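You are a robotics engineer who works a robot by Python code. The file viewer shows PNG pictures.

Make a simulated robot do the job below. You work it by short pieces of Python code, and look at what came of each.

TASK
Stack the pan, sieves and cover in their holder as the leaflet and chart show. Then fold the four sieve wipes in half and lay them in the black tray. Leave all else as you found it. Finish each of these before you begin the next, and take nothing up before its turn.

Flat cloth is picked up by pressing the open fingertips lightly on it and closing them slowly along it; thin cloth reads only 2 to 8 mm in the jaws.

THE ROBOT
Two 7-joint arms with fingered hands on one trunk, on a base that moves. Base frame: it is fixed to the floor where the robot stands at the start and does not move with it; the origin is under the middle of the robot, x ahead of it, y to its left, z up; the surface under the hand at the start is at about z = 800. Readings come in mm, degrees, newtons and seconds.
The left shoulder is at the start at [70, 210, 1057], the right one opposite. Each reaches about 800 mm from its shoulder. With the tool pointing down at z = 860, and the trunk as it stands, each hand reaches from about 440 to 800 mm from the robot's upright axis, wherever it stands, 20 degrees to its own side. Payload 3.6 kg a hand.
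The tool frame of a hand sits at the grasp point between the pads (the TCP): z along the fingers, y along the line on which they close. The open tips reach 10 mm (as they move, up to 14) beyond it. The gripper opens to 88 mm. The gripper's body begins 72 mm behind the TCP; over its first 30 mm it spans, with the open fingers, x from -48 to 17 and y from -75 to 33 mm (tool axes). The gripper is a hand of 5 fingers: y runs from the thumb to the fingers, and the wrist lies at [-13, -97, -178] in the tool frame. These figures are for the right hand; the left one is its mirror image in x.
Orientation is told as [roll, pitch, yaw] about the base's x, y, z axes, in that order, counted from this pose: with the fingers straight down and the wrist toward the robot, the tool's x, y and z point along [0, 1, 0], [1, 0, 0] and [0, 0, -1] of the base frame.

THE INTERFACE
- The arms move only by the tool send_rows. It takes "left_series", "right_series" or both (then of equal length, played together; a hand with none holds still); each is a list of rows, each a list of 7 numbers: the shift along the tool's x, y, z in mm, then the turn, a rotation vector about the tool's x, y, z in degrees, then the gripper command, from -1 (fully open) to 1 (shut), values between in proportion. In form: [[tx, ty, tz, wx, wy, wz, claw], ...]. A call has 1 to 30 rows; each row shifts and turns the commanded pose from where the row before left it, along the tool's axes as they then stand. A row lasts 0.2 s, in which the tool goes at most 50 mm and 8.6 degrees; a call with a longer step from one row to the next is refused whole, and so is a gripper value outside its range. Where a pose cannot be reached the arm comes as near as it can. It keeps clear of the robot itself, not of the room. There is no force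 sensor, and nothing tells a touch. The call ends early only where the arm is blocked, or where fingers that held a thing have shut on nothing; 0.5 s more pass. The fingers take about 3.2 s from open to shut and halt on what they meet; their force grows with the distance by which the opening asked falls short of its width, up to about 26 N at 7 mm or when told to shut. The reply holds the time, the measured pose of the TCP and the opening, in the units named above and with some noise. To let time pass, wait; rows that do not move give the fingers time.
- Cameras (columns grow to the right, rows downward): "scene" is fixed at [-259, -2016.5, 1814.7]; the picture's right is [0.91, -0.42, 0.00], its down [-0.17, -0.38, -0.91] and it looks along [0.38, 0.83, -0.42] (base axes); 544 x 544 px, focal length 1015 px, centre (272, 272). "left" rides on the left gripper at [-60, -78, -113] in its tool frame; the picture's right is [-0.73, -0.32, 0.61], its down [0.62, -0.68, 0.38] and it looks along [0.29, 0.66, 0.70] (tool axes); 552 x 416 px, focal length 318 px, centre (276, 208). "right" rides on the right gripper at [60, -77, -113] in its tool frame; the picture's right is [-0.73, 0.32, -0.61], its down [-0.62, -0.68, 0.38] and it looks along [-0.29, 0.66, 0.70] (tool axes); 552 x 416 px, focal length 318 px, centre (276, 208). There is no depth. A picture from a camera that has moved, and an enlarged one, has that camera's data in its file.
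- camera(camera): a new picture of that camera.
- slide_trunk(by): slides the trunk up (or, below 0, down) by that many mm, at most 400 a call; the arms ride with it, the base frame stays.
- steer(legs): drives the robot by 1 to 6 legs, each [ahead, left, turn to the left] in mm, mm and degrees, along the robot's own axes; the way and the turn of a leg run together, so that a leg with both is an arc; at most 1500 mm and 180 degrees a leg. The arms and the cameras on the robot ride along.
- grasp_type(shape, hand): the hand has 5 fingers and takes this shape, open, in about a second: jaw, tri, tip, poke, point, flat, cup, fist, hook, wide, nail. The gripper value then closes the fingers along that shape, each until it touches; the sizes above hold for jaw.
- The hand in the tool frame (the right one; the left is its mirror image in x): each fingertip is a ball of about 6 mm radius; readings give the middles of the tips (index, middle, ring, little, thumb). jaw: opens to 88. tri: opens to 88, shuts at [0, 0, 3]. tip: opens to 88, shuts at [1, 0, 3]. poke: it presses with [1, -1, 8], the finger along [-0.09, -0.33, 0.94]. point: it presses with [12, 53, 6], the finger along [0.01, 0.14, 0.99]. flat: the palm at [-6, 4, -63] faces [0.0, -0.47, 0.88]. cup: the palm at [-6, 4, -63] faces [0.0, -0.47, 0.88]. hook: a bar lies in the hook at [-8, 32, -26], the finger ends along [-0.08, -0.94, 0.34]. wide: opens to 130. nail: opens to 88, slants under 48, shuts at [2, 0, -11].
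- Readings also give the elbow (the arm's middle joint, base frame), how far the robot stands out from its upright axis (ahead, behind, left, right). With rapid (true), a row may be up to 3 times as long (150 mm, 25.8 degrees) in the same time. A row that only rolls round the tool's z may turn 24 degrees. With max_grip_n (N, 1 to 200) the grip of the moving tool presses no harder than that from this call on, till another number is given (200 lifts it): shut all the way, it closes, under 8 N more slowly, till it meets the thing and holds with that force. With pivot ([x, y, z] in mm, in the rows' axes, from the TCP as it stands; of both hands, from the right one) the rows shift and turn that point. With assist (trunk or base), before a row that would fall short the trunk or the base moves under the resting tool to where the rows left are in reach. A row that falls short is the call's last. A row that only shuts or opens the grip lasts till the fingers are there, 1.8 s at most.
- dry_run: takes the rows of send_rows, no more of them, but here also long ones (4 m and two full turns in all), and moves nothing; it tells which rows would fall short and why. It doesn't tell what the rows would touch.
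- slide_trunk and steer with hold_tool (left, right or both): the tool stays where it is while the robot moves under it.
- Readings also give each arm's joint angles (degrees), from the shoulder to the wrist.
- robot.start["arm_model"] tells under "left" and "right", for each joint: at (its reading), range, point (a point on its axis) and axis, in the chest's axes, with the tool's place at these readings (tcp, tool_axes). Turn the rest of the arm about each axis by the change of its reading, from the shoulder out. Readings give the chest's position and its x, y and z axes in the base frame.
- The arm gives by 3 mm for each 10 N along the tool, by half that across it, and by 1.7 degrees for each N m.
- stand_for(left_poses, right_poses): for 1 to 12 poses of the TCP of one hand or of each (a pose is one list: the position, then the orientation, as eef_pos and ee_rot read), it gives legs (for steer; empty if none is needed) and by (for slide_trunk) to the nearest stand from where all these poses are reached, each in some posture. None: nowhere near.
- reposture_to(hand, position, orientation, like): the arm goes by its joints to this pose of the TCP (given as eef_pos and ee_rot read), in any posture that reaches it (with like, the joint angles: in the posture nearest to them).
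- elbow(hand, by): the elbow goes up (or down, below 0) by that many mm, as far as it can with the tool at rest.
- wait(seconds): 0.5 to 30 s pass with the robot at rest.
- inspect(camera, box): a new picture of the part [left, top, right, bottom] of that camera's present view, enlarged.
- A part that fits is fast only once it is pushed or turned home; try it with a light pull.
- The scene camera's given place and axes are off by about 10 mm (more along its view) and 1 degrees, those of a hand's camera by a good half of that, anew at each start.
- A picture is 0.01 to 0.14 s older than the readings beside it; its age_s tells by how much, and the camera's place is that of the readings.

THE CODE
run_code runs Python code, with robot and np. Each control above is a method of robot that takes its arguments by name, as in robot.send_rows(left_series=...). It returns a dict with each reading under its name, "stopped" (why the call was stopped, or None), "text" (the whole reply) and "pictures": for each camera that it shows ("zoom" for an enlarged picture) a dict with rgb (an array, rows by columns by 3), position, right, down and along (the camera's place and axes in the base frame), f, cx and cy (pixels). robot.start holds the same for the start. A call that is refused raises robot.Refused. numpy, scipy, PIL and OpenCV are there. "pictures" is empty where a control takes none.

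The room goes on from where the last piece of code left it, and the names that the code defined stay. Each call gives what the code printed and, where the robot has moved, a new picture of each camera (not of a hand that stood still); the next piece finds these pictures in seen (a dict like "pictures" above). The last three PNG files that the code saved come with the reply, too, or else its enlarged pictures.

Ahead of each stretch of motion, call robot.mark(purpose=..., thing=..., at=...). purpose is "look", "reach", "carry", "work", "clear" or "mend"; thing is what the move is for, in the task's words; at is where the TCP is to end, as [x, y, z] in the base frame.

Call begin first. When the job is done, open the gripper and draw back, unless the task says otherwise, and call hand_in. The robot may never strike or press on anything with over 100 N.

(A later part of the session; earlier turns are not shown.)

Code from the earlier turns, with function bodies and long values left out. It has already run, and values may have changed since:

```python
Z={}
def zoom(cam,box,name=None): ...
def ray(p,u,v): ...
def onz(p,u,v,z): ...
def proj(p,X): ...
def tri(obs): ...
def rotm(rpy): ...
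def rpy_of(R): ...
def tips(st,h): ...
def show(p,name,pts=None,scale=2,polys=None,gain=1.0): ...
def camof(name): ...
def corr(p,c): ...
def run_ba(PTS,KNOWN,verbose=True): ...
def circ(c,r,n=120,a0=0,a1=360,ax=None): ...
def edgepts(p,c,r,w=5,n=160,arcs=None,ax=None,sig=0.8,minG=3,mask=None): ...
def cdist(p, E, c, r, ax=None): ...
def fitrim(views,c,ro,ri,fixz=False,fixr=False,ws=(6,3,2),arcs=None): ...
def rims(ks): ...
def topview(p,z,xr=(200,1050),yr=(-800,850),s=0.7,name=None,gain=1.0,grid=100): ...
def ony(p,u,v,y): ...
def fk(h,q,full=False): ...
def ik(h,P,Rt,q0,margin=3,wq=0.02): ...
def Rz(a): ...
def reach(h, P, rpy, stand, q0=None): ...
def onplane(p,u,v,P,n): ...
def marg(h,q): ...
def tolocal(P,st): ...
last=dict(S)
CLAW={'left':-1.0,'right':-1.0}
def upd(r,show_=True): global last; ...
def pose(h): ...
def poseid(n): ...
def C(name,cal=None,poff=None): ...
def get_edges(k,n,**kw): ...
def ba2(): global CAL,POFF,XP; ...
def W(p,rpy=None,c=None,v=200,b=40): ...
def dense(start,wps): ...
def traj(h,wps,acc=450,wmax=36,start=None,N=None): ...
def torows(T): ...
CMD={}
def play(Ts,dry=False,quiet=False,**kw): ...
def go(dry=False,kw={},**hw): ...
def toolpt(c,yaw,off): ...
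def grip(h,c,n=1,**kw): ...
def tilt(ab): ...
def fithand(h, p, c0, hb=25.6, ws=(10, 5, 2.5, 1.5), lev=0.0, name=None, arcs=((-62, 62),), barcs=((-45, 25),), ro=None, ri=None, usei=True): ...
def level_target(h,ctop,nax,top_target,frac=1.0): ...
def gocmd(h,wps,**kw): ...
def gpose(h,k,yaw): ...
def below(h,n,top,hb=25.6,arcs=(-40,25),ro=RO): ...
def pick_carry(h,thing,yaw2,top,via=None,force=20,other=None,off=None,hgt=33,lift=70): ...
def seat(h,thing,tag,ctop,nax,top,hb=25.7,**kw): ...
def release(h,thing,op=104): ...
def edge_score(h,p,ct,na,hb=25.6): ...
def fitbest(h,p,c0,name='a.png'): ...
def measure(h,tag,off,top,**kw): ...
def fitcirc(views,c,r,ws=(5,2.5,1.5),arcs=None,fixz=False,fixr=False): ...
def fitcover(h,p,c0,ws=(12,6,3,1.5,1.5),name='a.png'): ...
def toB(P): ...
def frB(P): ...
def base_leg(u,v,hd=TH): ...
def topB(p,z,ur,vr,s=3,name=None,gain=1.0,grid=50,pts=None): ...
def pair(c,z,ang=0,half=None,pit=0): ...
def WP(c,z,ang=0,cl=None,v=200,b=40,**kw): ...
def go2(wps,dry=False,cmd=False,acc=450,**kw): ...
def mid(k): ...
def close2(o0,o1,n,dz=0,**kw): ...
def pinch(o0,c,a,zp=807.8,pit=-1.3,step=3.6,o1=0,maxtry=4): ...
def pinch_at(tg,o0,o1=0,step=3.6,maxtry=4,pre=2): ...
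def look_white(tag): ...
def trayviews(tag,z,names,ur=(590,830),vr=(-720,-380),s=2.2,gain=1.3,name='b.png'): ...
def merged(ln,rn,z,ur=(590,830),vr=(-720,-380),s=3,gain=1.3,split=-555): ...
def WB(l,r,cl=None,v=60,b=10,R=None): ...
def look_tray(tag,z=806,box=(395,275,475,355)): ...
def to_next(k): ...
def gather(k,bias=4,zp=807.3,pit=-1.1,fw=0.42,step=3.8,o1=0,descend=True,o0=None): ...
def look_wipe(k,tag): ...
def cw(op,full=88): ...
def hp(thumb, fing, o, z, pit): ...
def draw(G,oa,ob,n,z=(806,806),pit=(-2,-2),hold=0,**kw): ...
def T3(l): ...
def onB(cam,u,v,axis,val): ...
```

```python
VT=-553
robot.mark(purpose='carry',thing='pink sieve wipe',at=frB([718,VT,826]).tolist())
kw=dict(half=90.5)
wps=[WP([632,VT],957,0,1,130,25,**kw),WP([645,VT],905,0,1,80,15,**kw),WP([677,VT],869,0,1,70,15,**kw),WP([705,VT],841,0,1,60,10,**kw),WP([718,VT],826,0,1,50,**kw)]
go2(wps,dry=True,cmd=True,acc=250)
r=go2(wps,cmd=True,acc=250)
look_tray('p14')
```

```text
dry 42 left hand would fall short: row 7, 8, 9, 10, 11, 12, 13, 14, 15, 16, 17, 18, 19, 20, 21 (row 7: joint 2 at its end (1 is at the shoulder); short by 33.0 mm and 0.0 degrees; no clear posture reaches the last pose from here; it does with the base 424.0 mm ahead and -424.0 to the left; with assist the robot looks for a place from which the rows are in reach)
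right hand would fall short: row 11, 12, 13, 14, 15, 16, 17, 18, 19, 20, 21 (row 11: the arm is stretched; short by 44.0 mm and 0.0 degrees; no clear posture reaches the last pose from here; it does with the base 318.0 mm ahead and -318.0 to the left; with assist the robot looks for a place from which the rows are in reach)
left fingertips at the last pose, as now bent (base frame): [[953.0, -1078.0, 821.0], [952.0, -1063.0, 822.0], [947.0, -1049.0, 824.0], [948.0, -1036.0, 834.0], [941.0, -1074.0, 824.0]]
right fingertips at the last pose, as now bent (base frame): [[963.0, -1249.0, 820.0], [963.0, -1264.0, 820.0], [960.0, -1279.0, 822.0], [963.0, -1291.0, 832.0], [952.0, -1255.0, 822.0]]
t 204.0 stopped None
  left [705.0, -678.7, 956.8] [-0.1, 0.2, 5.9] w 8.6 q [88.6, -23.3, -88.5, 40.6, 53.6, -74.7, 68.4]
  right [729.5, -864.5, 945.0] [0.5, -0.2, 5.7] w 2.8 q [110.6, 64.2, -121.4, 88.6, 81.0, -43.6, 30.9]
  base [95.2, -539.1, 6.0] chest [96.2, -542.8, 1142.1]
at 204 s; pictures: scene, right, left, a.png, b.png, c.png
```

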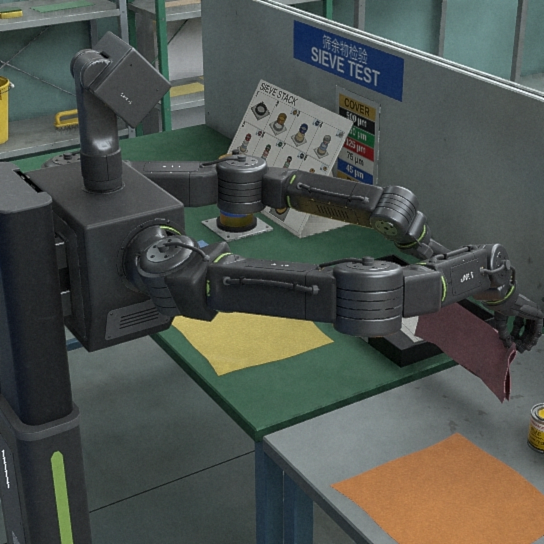

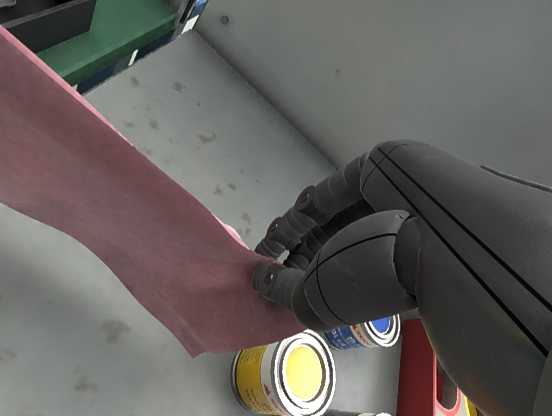

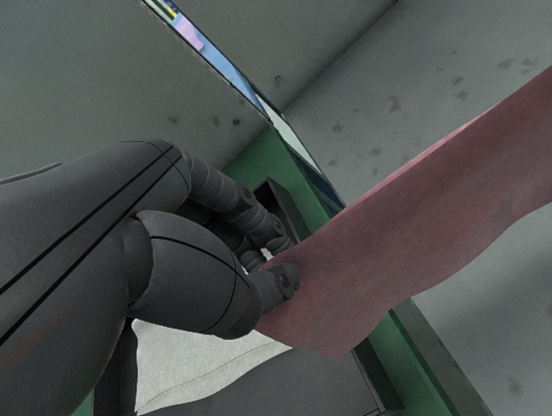

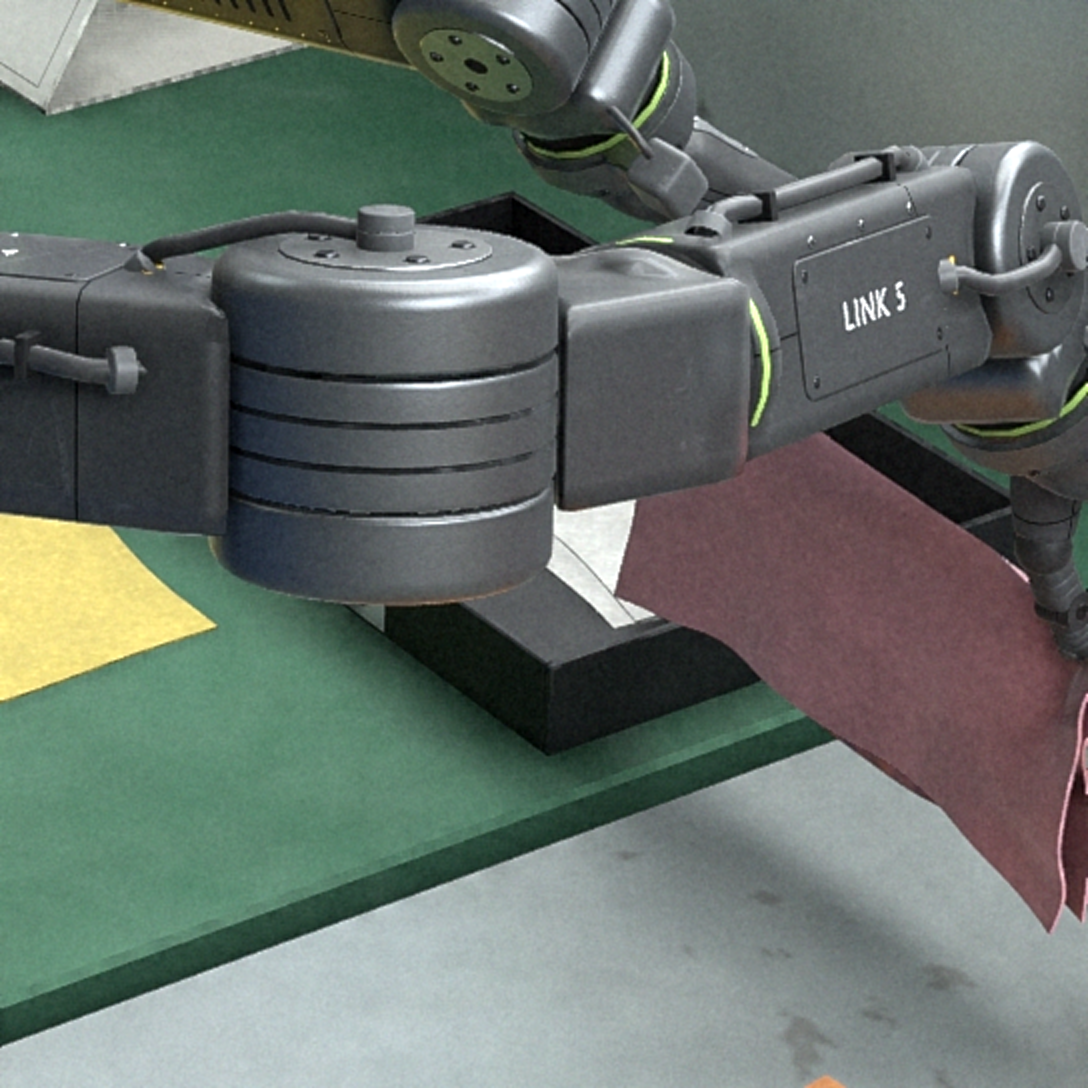

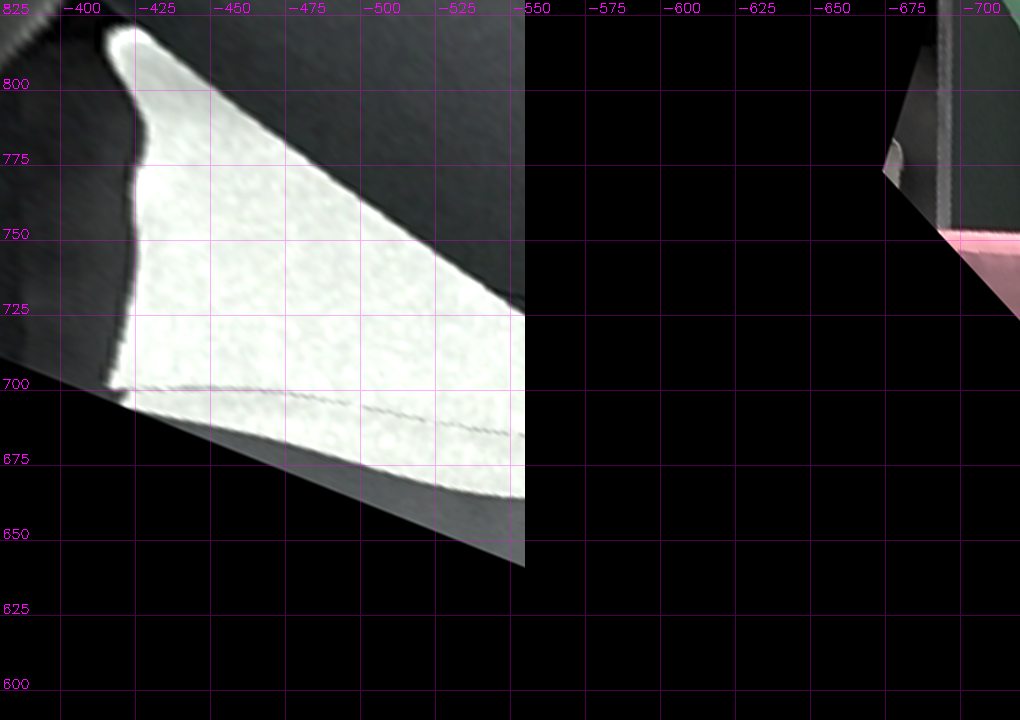

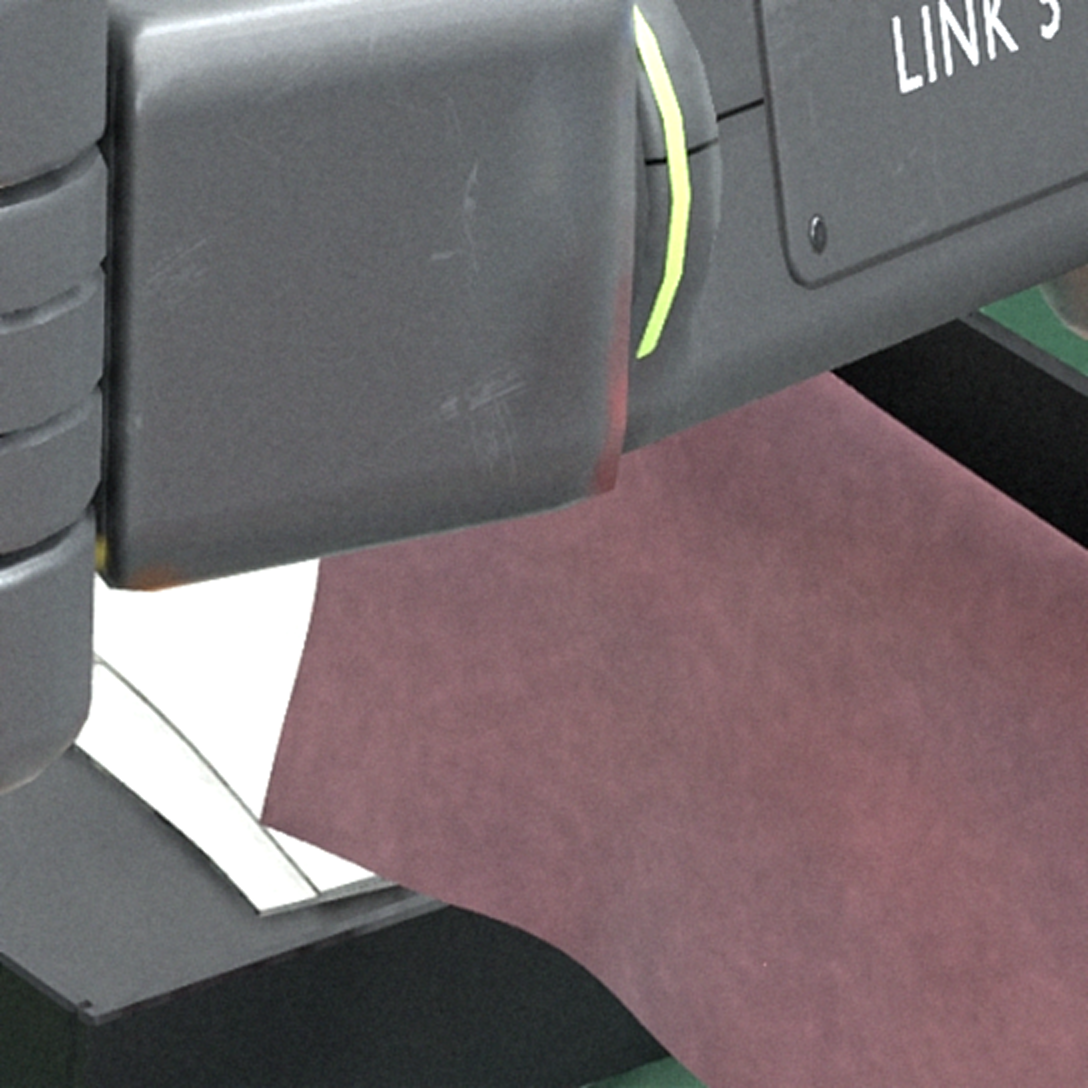

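```python
print(last['text'])
for h in('left','right'): print(toB(pose(h)[0]))
def sync():
    for h in('left','right'): CMD[h]=pose(h)
_go2=go2
def go2(wps,dry=False,cmd=False,**kw):
    if cmd:
        for h in('left','right'):
            assert np.linalg.norm(CMD[h][0]-pose(h)[0])<12,('stale CMD',h)
    return _go2(wps,dry=dry,cmd=cmd,**kw)
sync()
kw=dict(half=90.5)
wps=[WP([630,-800],972,0,1,120,30,**kw),WP([630,VT],965,0,1,170,25,**kw),WP([645,VT],905,0,1,80,15,**kw),WP([677,VT],869,0,1,70,15,**kw),WP([705,VT],841,0,1,60,10,**kw),WP([718,VT],826,0,1,50,**kw)]
r=go2(wps,dry=True,acc=250)
zoom('scene',[420,280,544,404],'sp15');show(C('sp15'),'a.png',gain=1.4)
```

```text
time: 204.0
left_eef_pos: [705.0, -678.7, 956.8]
left_ee_rot: [-0.1, 0.2, 5.9]
left_width: 8.6
left_shape: jaw
left_fingertips: [[-5.4, 10.3, 2.7], [8.8, 10.1, 2.4], [23.1, 6.8, 0.0], [35.7, 9.0, -10.3], [-2.9, -1.7, -0.2]]
left_joint angles: [88.6, -23.3, -88.5, 40.6, 53.6, -74.7, 68.4]
left_elbow: [424.0, -443.0, 1136.0]
left hand out of reach, approached as far as the arm can: row 1 (row 1: joint 2 at its end (1 is at the shoulder); short by 12.0 mm and 0.0 degrees)
right_eef_pos: [729.5, -864.5, 945.0]
right_ee_rot: [0.5, -0.2, 5.7]
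right_width: 2.8
right_shape: jaw
right_fingertips: [[5.8, 7.4, 2.5], [-8.5, 5.3, 3.3], [-22.9, 1.0, -0.1], [-35.9, 3.0, -10.8], [2.6, -4.3, 0.6]]
right_joint angles: [110.6, 64.2, -121.4, 88.6, 81.0, -43.6, 30.9]
right_elbow: [363.0, -990.0, 1183.0]
left joints allow a turn about the tool's z of: [70.0, 0.0]
right joints allow a turn about the tool's z of: [90.0, -70.0]
trunk travel left (down, up): [-678.0, 262.0]
robot x, y, heading: [95.2, -539.1, 6.0]
stands out: [640.0, 270.0, 280.0, 550.0]
chest position: [96.2, -542.8, 1142.1]
chest axes: [[0.9944, 0.1058, -0.0032], [-0.1058, 0.9944, 0.0023], [0.0034, -0.0019, 1.0]]
[ 631.5 -747.6  956.8]
[ 636.8 -934.9  945. ]
dry 24 every row is in reach
left fingertips at the last pose, as now bent (base frame): [[772.0, -386.0, 824.0], [771.0, -371.0, 826.0], [765.0, -358.0, 828.0], [767.0, -345.0, 838.0], [760.0, -384.0, 827.0]]
right fingertips at the last pose, as now bent (base frame): [[787.0, -561.0, 822.0], [787.0, -576.0, 822.0], [784.0, -590.0, 825.0], [787.0, -603.0, 835.0], [777.0, -566.0, 824.0]]
at 204 s; pictures: scene, a.png
```

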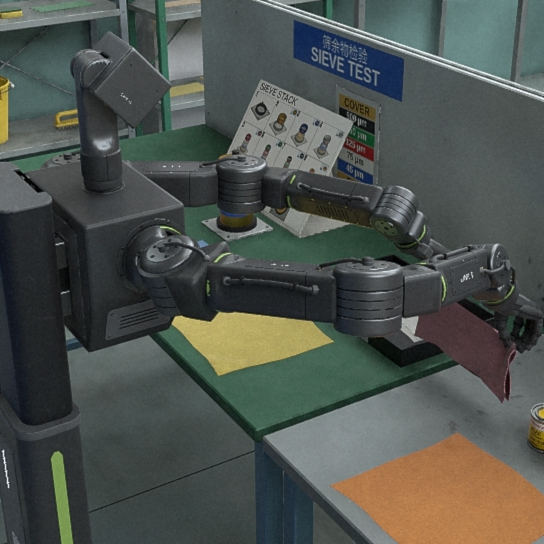

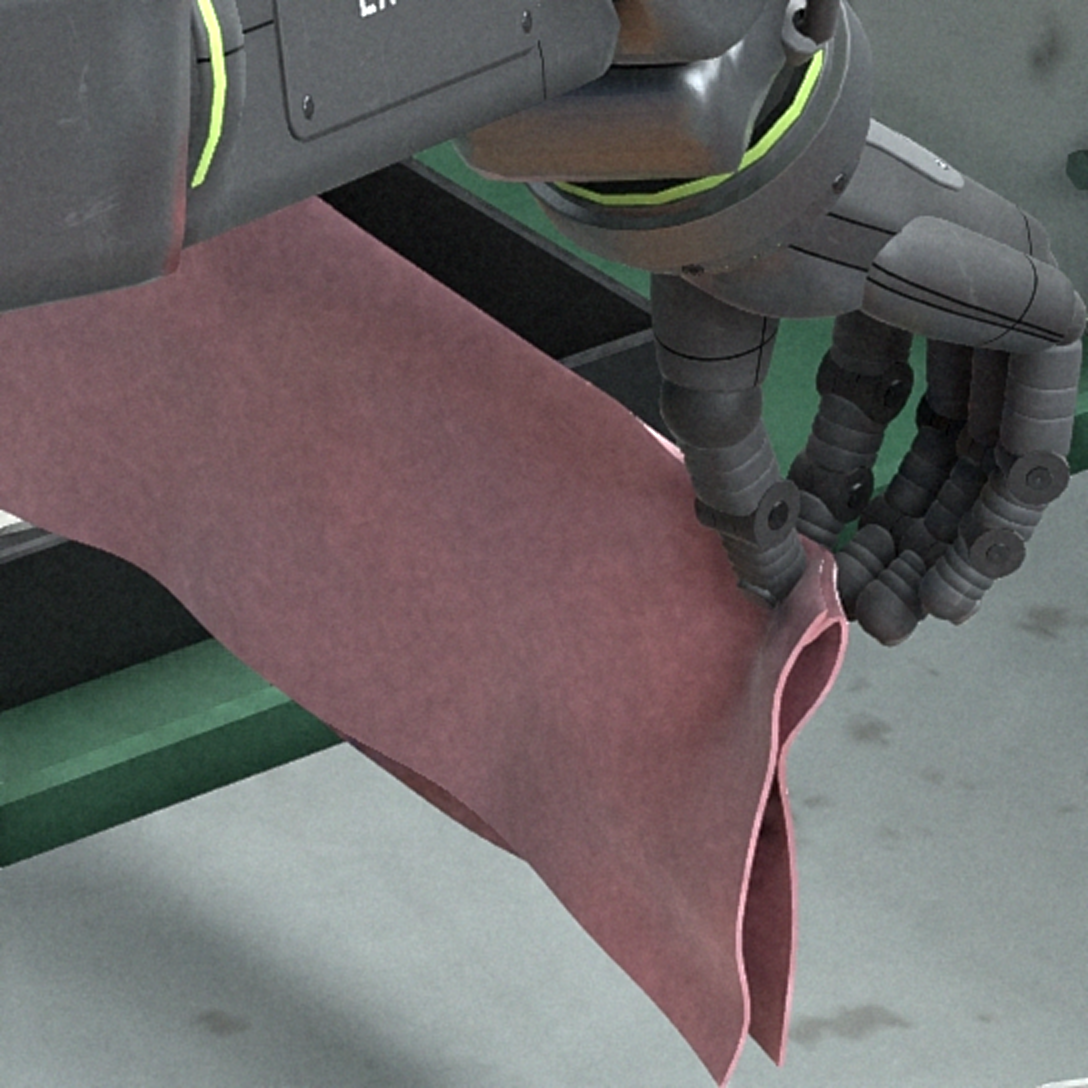

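```python
robot.mark(purpose='mend',thing='pink sieve wipe',at=frB([632,VT,962]).tolist())
r=go2([WP([630,-800],972,0,1,120,30,**kw),WP([632,VT],962,0,1,170,**kw)],acc=300)
ok=all(np.linalg.norm(CMD[h][0]-pose(h)[0])<3 for h in CMD) and r['left_width']>5 and not r['stopped']
print(ok)
if ok:
    robot.mark(purpose='carry',thing='pink sieve wipe',at=frB([718,VT,826]).tolist())
    r=go2([WP([645,VT],905,0,1,80,15,**kw),WP([677,VT],869,0,1,70,15,**kw),WP([705,VT],841,0,1,60,10,**kw),WP([718,VT],826,0,1,50,**kw)],cmd=True,acc=250)
look_tray('p16')
```

```text
t 207.5 stopped None
  left [675.8, -391.4, 962.5] [0.1, 0.1, 6.1] w 8.6 q [101.8, 30.9, -105.9, 97.1, 62.6, -65.9, 75.2]
  right [695.2, -575.0, 960.5] [0.1, 0.0, 5.7] w 2.8 q [108.1, 30.7, -114.9, 98.0, 65.7, -59.9, 78.1]
  base [95.2, -539.1, 6.0] chest [96.4, -540.3, 1143.3]
False
at 207 s; pictures: scene, right, left, a.png, b.png, c.png
```

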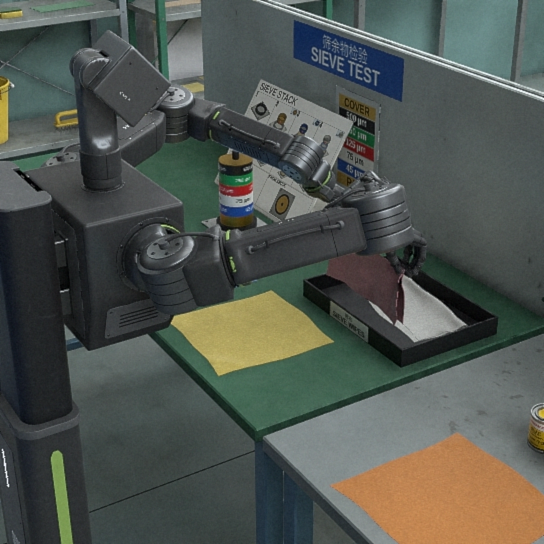

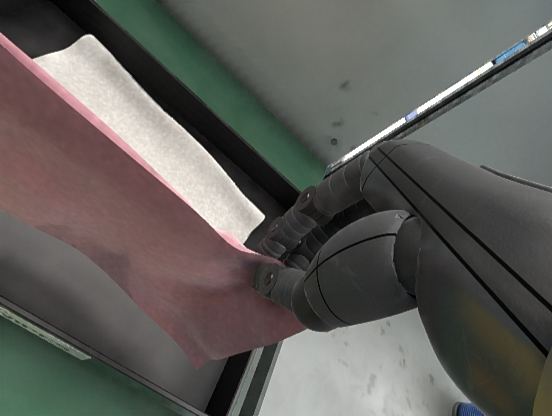

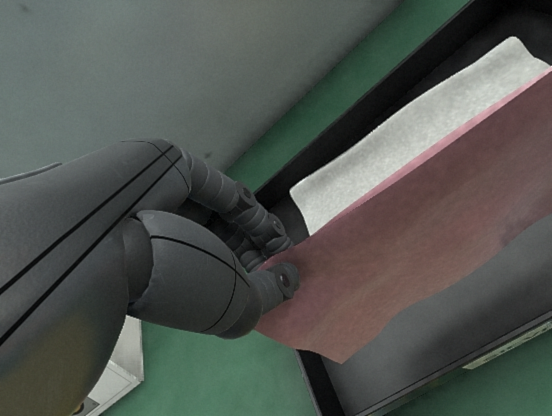

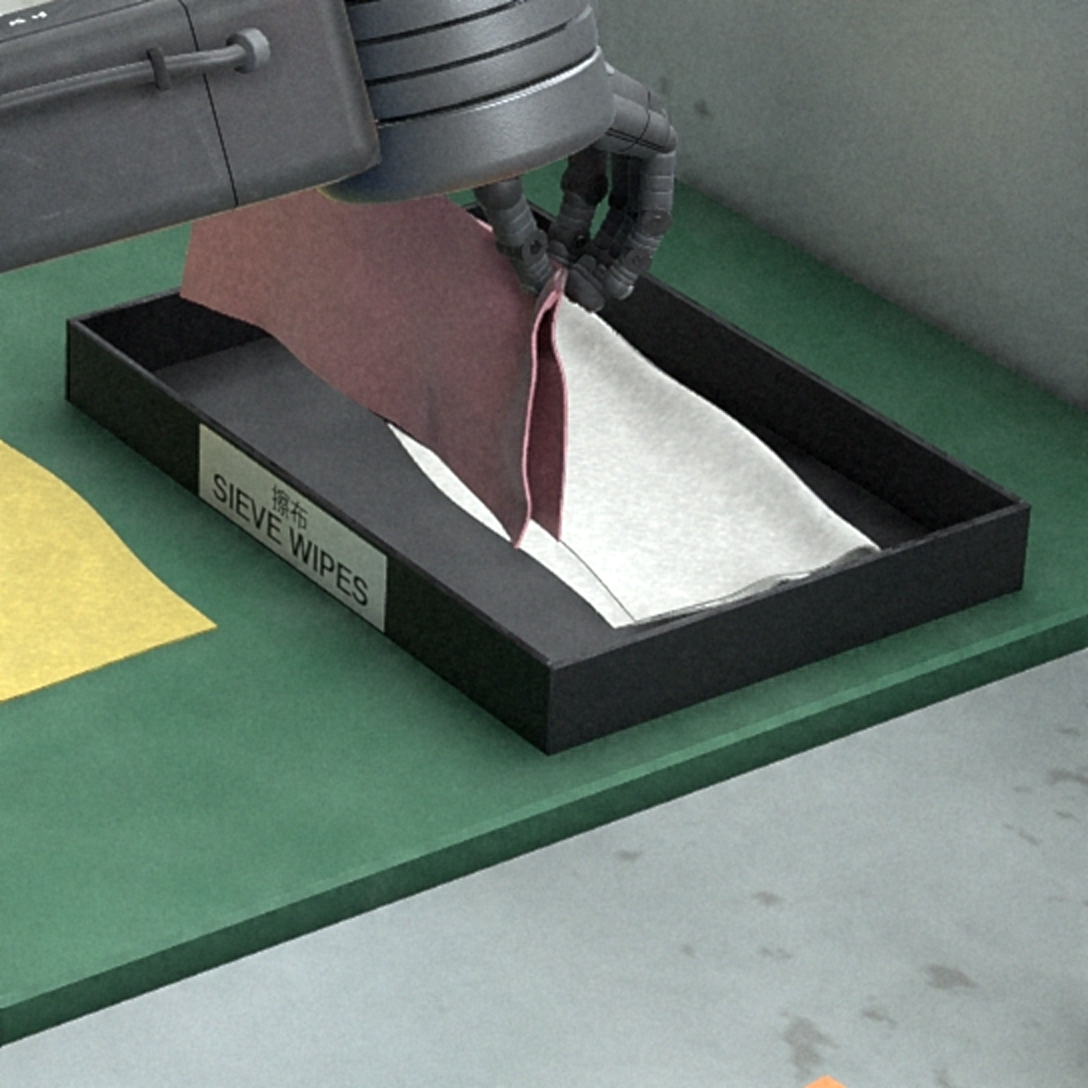

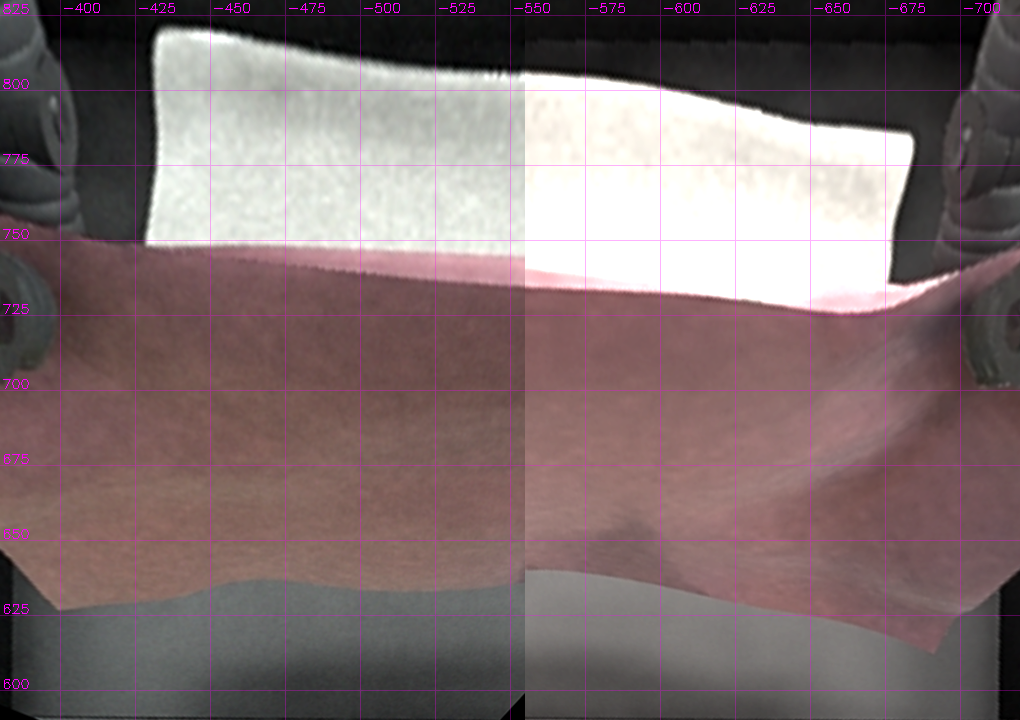

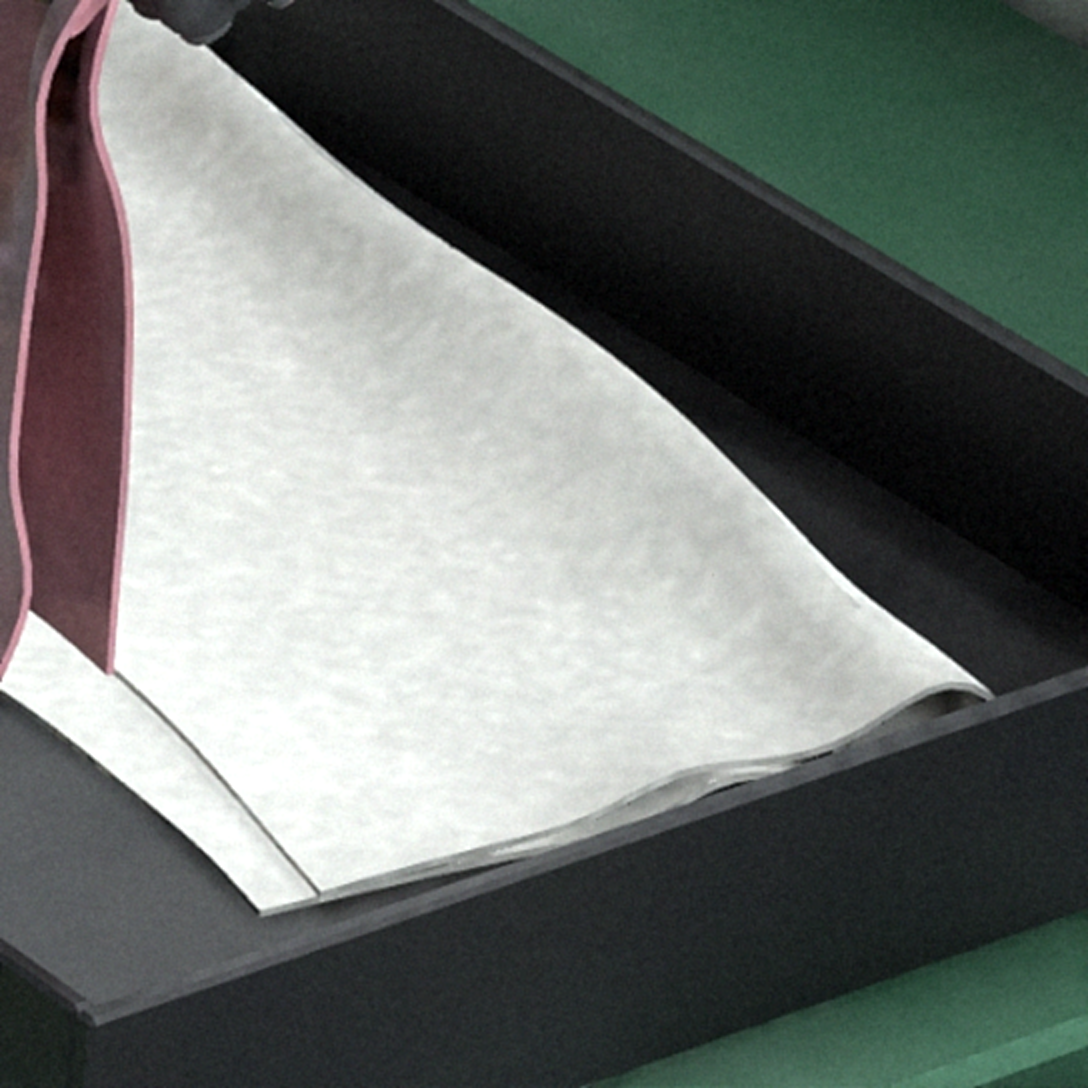

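```python
sync()
robot.mark(purpose='carry',thing='pink sieve wipe',at=frB([721,VT,826]).tolist())
wps=[WP([649,VT],906,0,1,80,15,**kw),WP([680,VT],869,0,1,70,15,**kw),WP([708,VT],841,0,1,60,10,**kw),WP([721,VT],826,0,1,50,**kw)]
r=go2(wps,dry=True,acc=250)
assert 'every row is in reach' in r['text']
r=go2(wps,acc=250)
look_tray('p17')
```

```text
dry 14 every row is in reach
left fingertips at the last pose, as now bent (base frame): [[776.0, -390.0, 824.0], [775.0, -375.0, 825.0], [769.0, -362.0, 827.0], [771.0, -349.0, 837.0], [765.0, -388.0, 827.0]]
right fingertips at the last pose, as now bent (base frame): [[790.0, -560.0, 823.0], [789.0, -575.0, 824.0], [787.0, -590.0, 827.0], [790.0, -602.0, 837.0], [779.0, -565.0, 825.0]]
t 210.7 stopped None
  left [765.7, -385.1, 827.1] [-0.2, -0.2, 6.1] w 8.6 q [85.2, 16.2, -109.8, 61.4, 60.2, -46.7, 64.9]
  right [783.7, -566.5, 826.3] [-0.1, 0.0, 6.1] w 2.8 q [89.5, 16.5, -118.5, 62.8, 65.4, -42.4, 66.9]
  base [95.2, -539.1, 6.0] chest [96.8, -540.1, 1142.1]
at 211 s; pictures: scene, right, left, a.png, b.png, c.png
```

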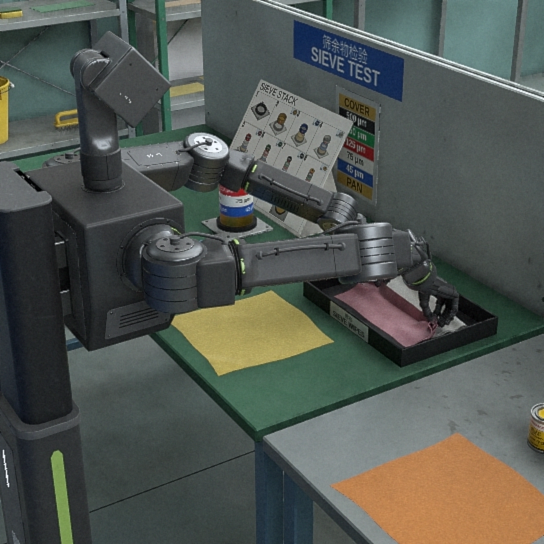

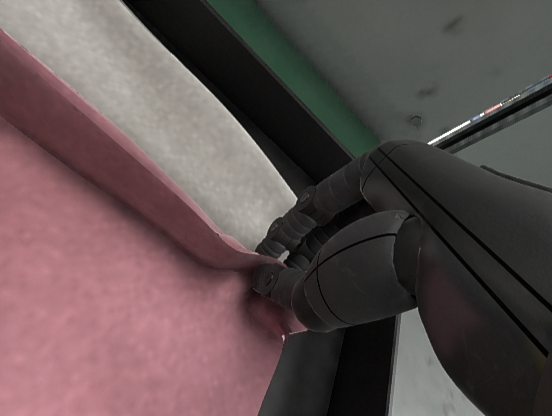

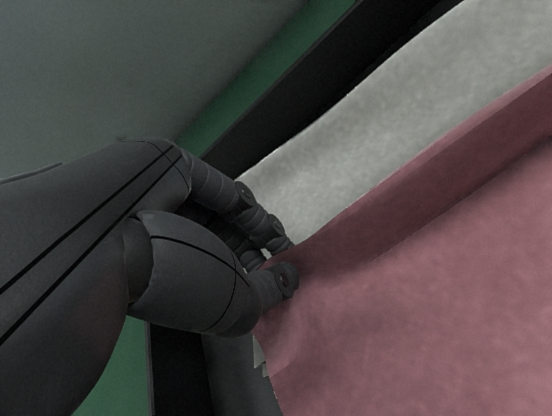

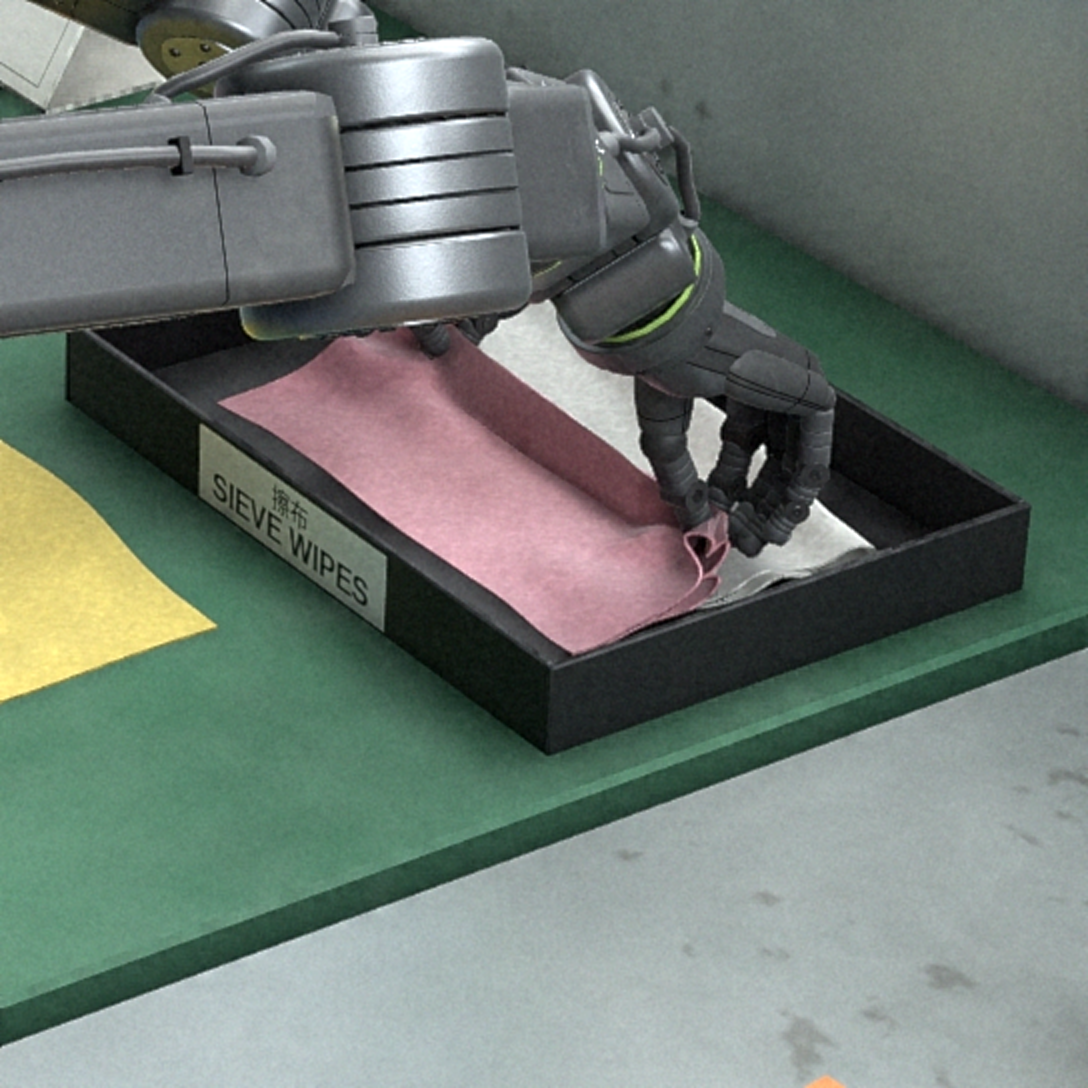

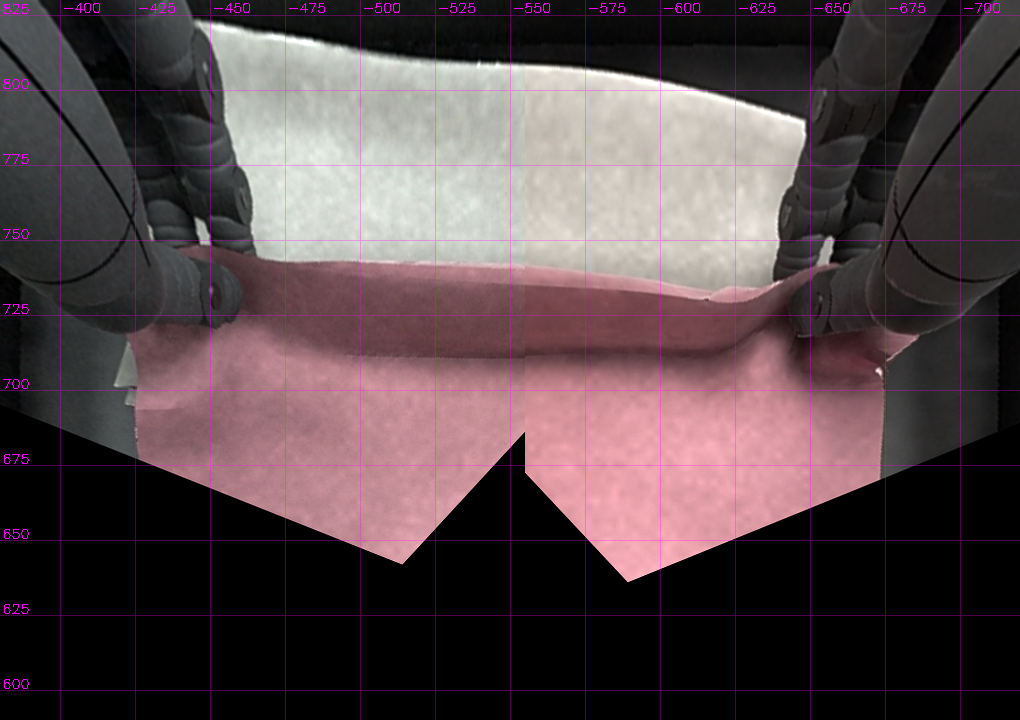

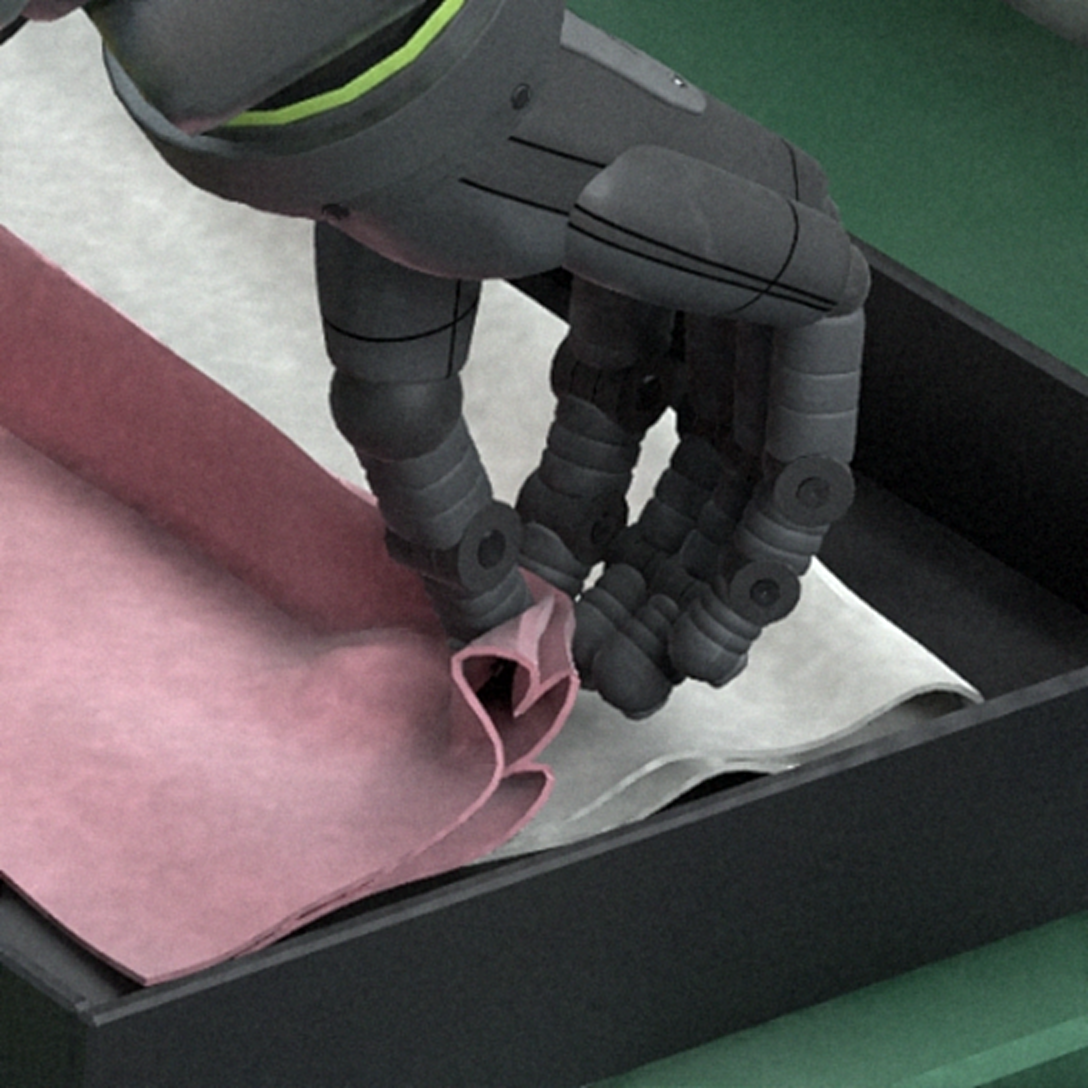

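```python
def release(u0,z0,du=(26,40),op=30,half=90.5,up=50,vt=None):
    vt=VT if vt is None else vt
    Ts={h:[(*CMD[h],CLAW[h])] for h in CMD}
    seq=[(u0+du[0]*s,z0+2*s,op*s) for s in np.linspace(0,1,7)[1:]]
    seq+=[(u0+du[0]+(du[1]-du[0])*.45,z0+4,op),(u0+du[0]+(du[1]-du[0])*.8,z0+9,op),(u0+du[1],z0+20,op),(u0+du[1],z0+37,op+4),(u0+du[1]-4,z0+up,op+8)]
    for u,z,o in seq:
        for h,(p,R) in pair([u,vt],z,0,half=half).items(): Ts[h].append((p,R,cw(o)))
    robot.mark(purpose='clear',thing='sieve wipe',at=frB([seq[-1][0],vt,seq[-1][1]]).tolist())
    return play(Ts)
r=release(721,826)
look_tray('p18')
```

```text
t 214.4 stopped None
  left [800.8, -382.0, 877.6] [-0.2, -0.2, 6.0] w 38.0 q [88.0, 11.5, -106.4, 49.5, 70.4, -48.3, 51.4]
  right [818.5, -562.8, 876.5] [-0.2, 0.0, 6.2] w 36.0 q [90.5, 13.2, -112.3, 51.6, 74.6, -45.8, 52.0]
  base [95.2, -539.1, 6.0] chest [97.0, -540.1, 1142.4]
at 214 s; pictures: scene, right, left, a.png, b.png, c.png
```

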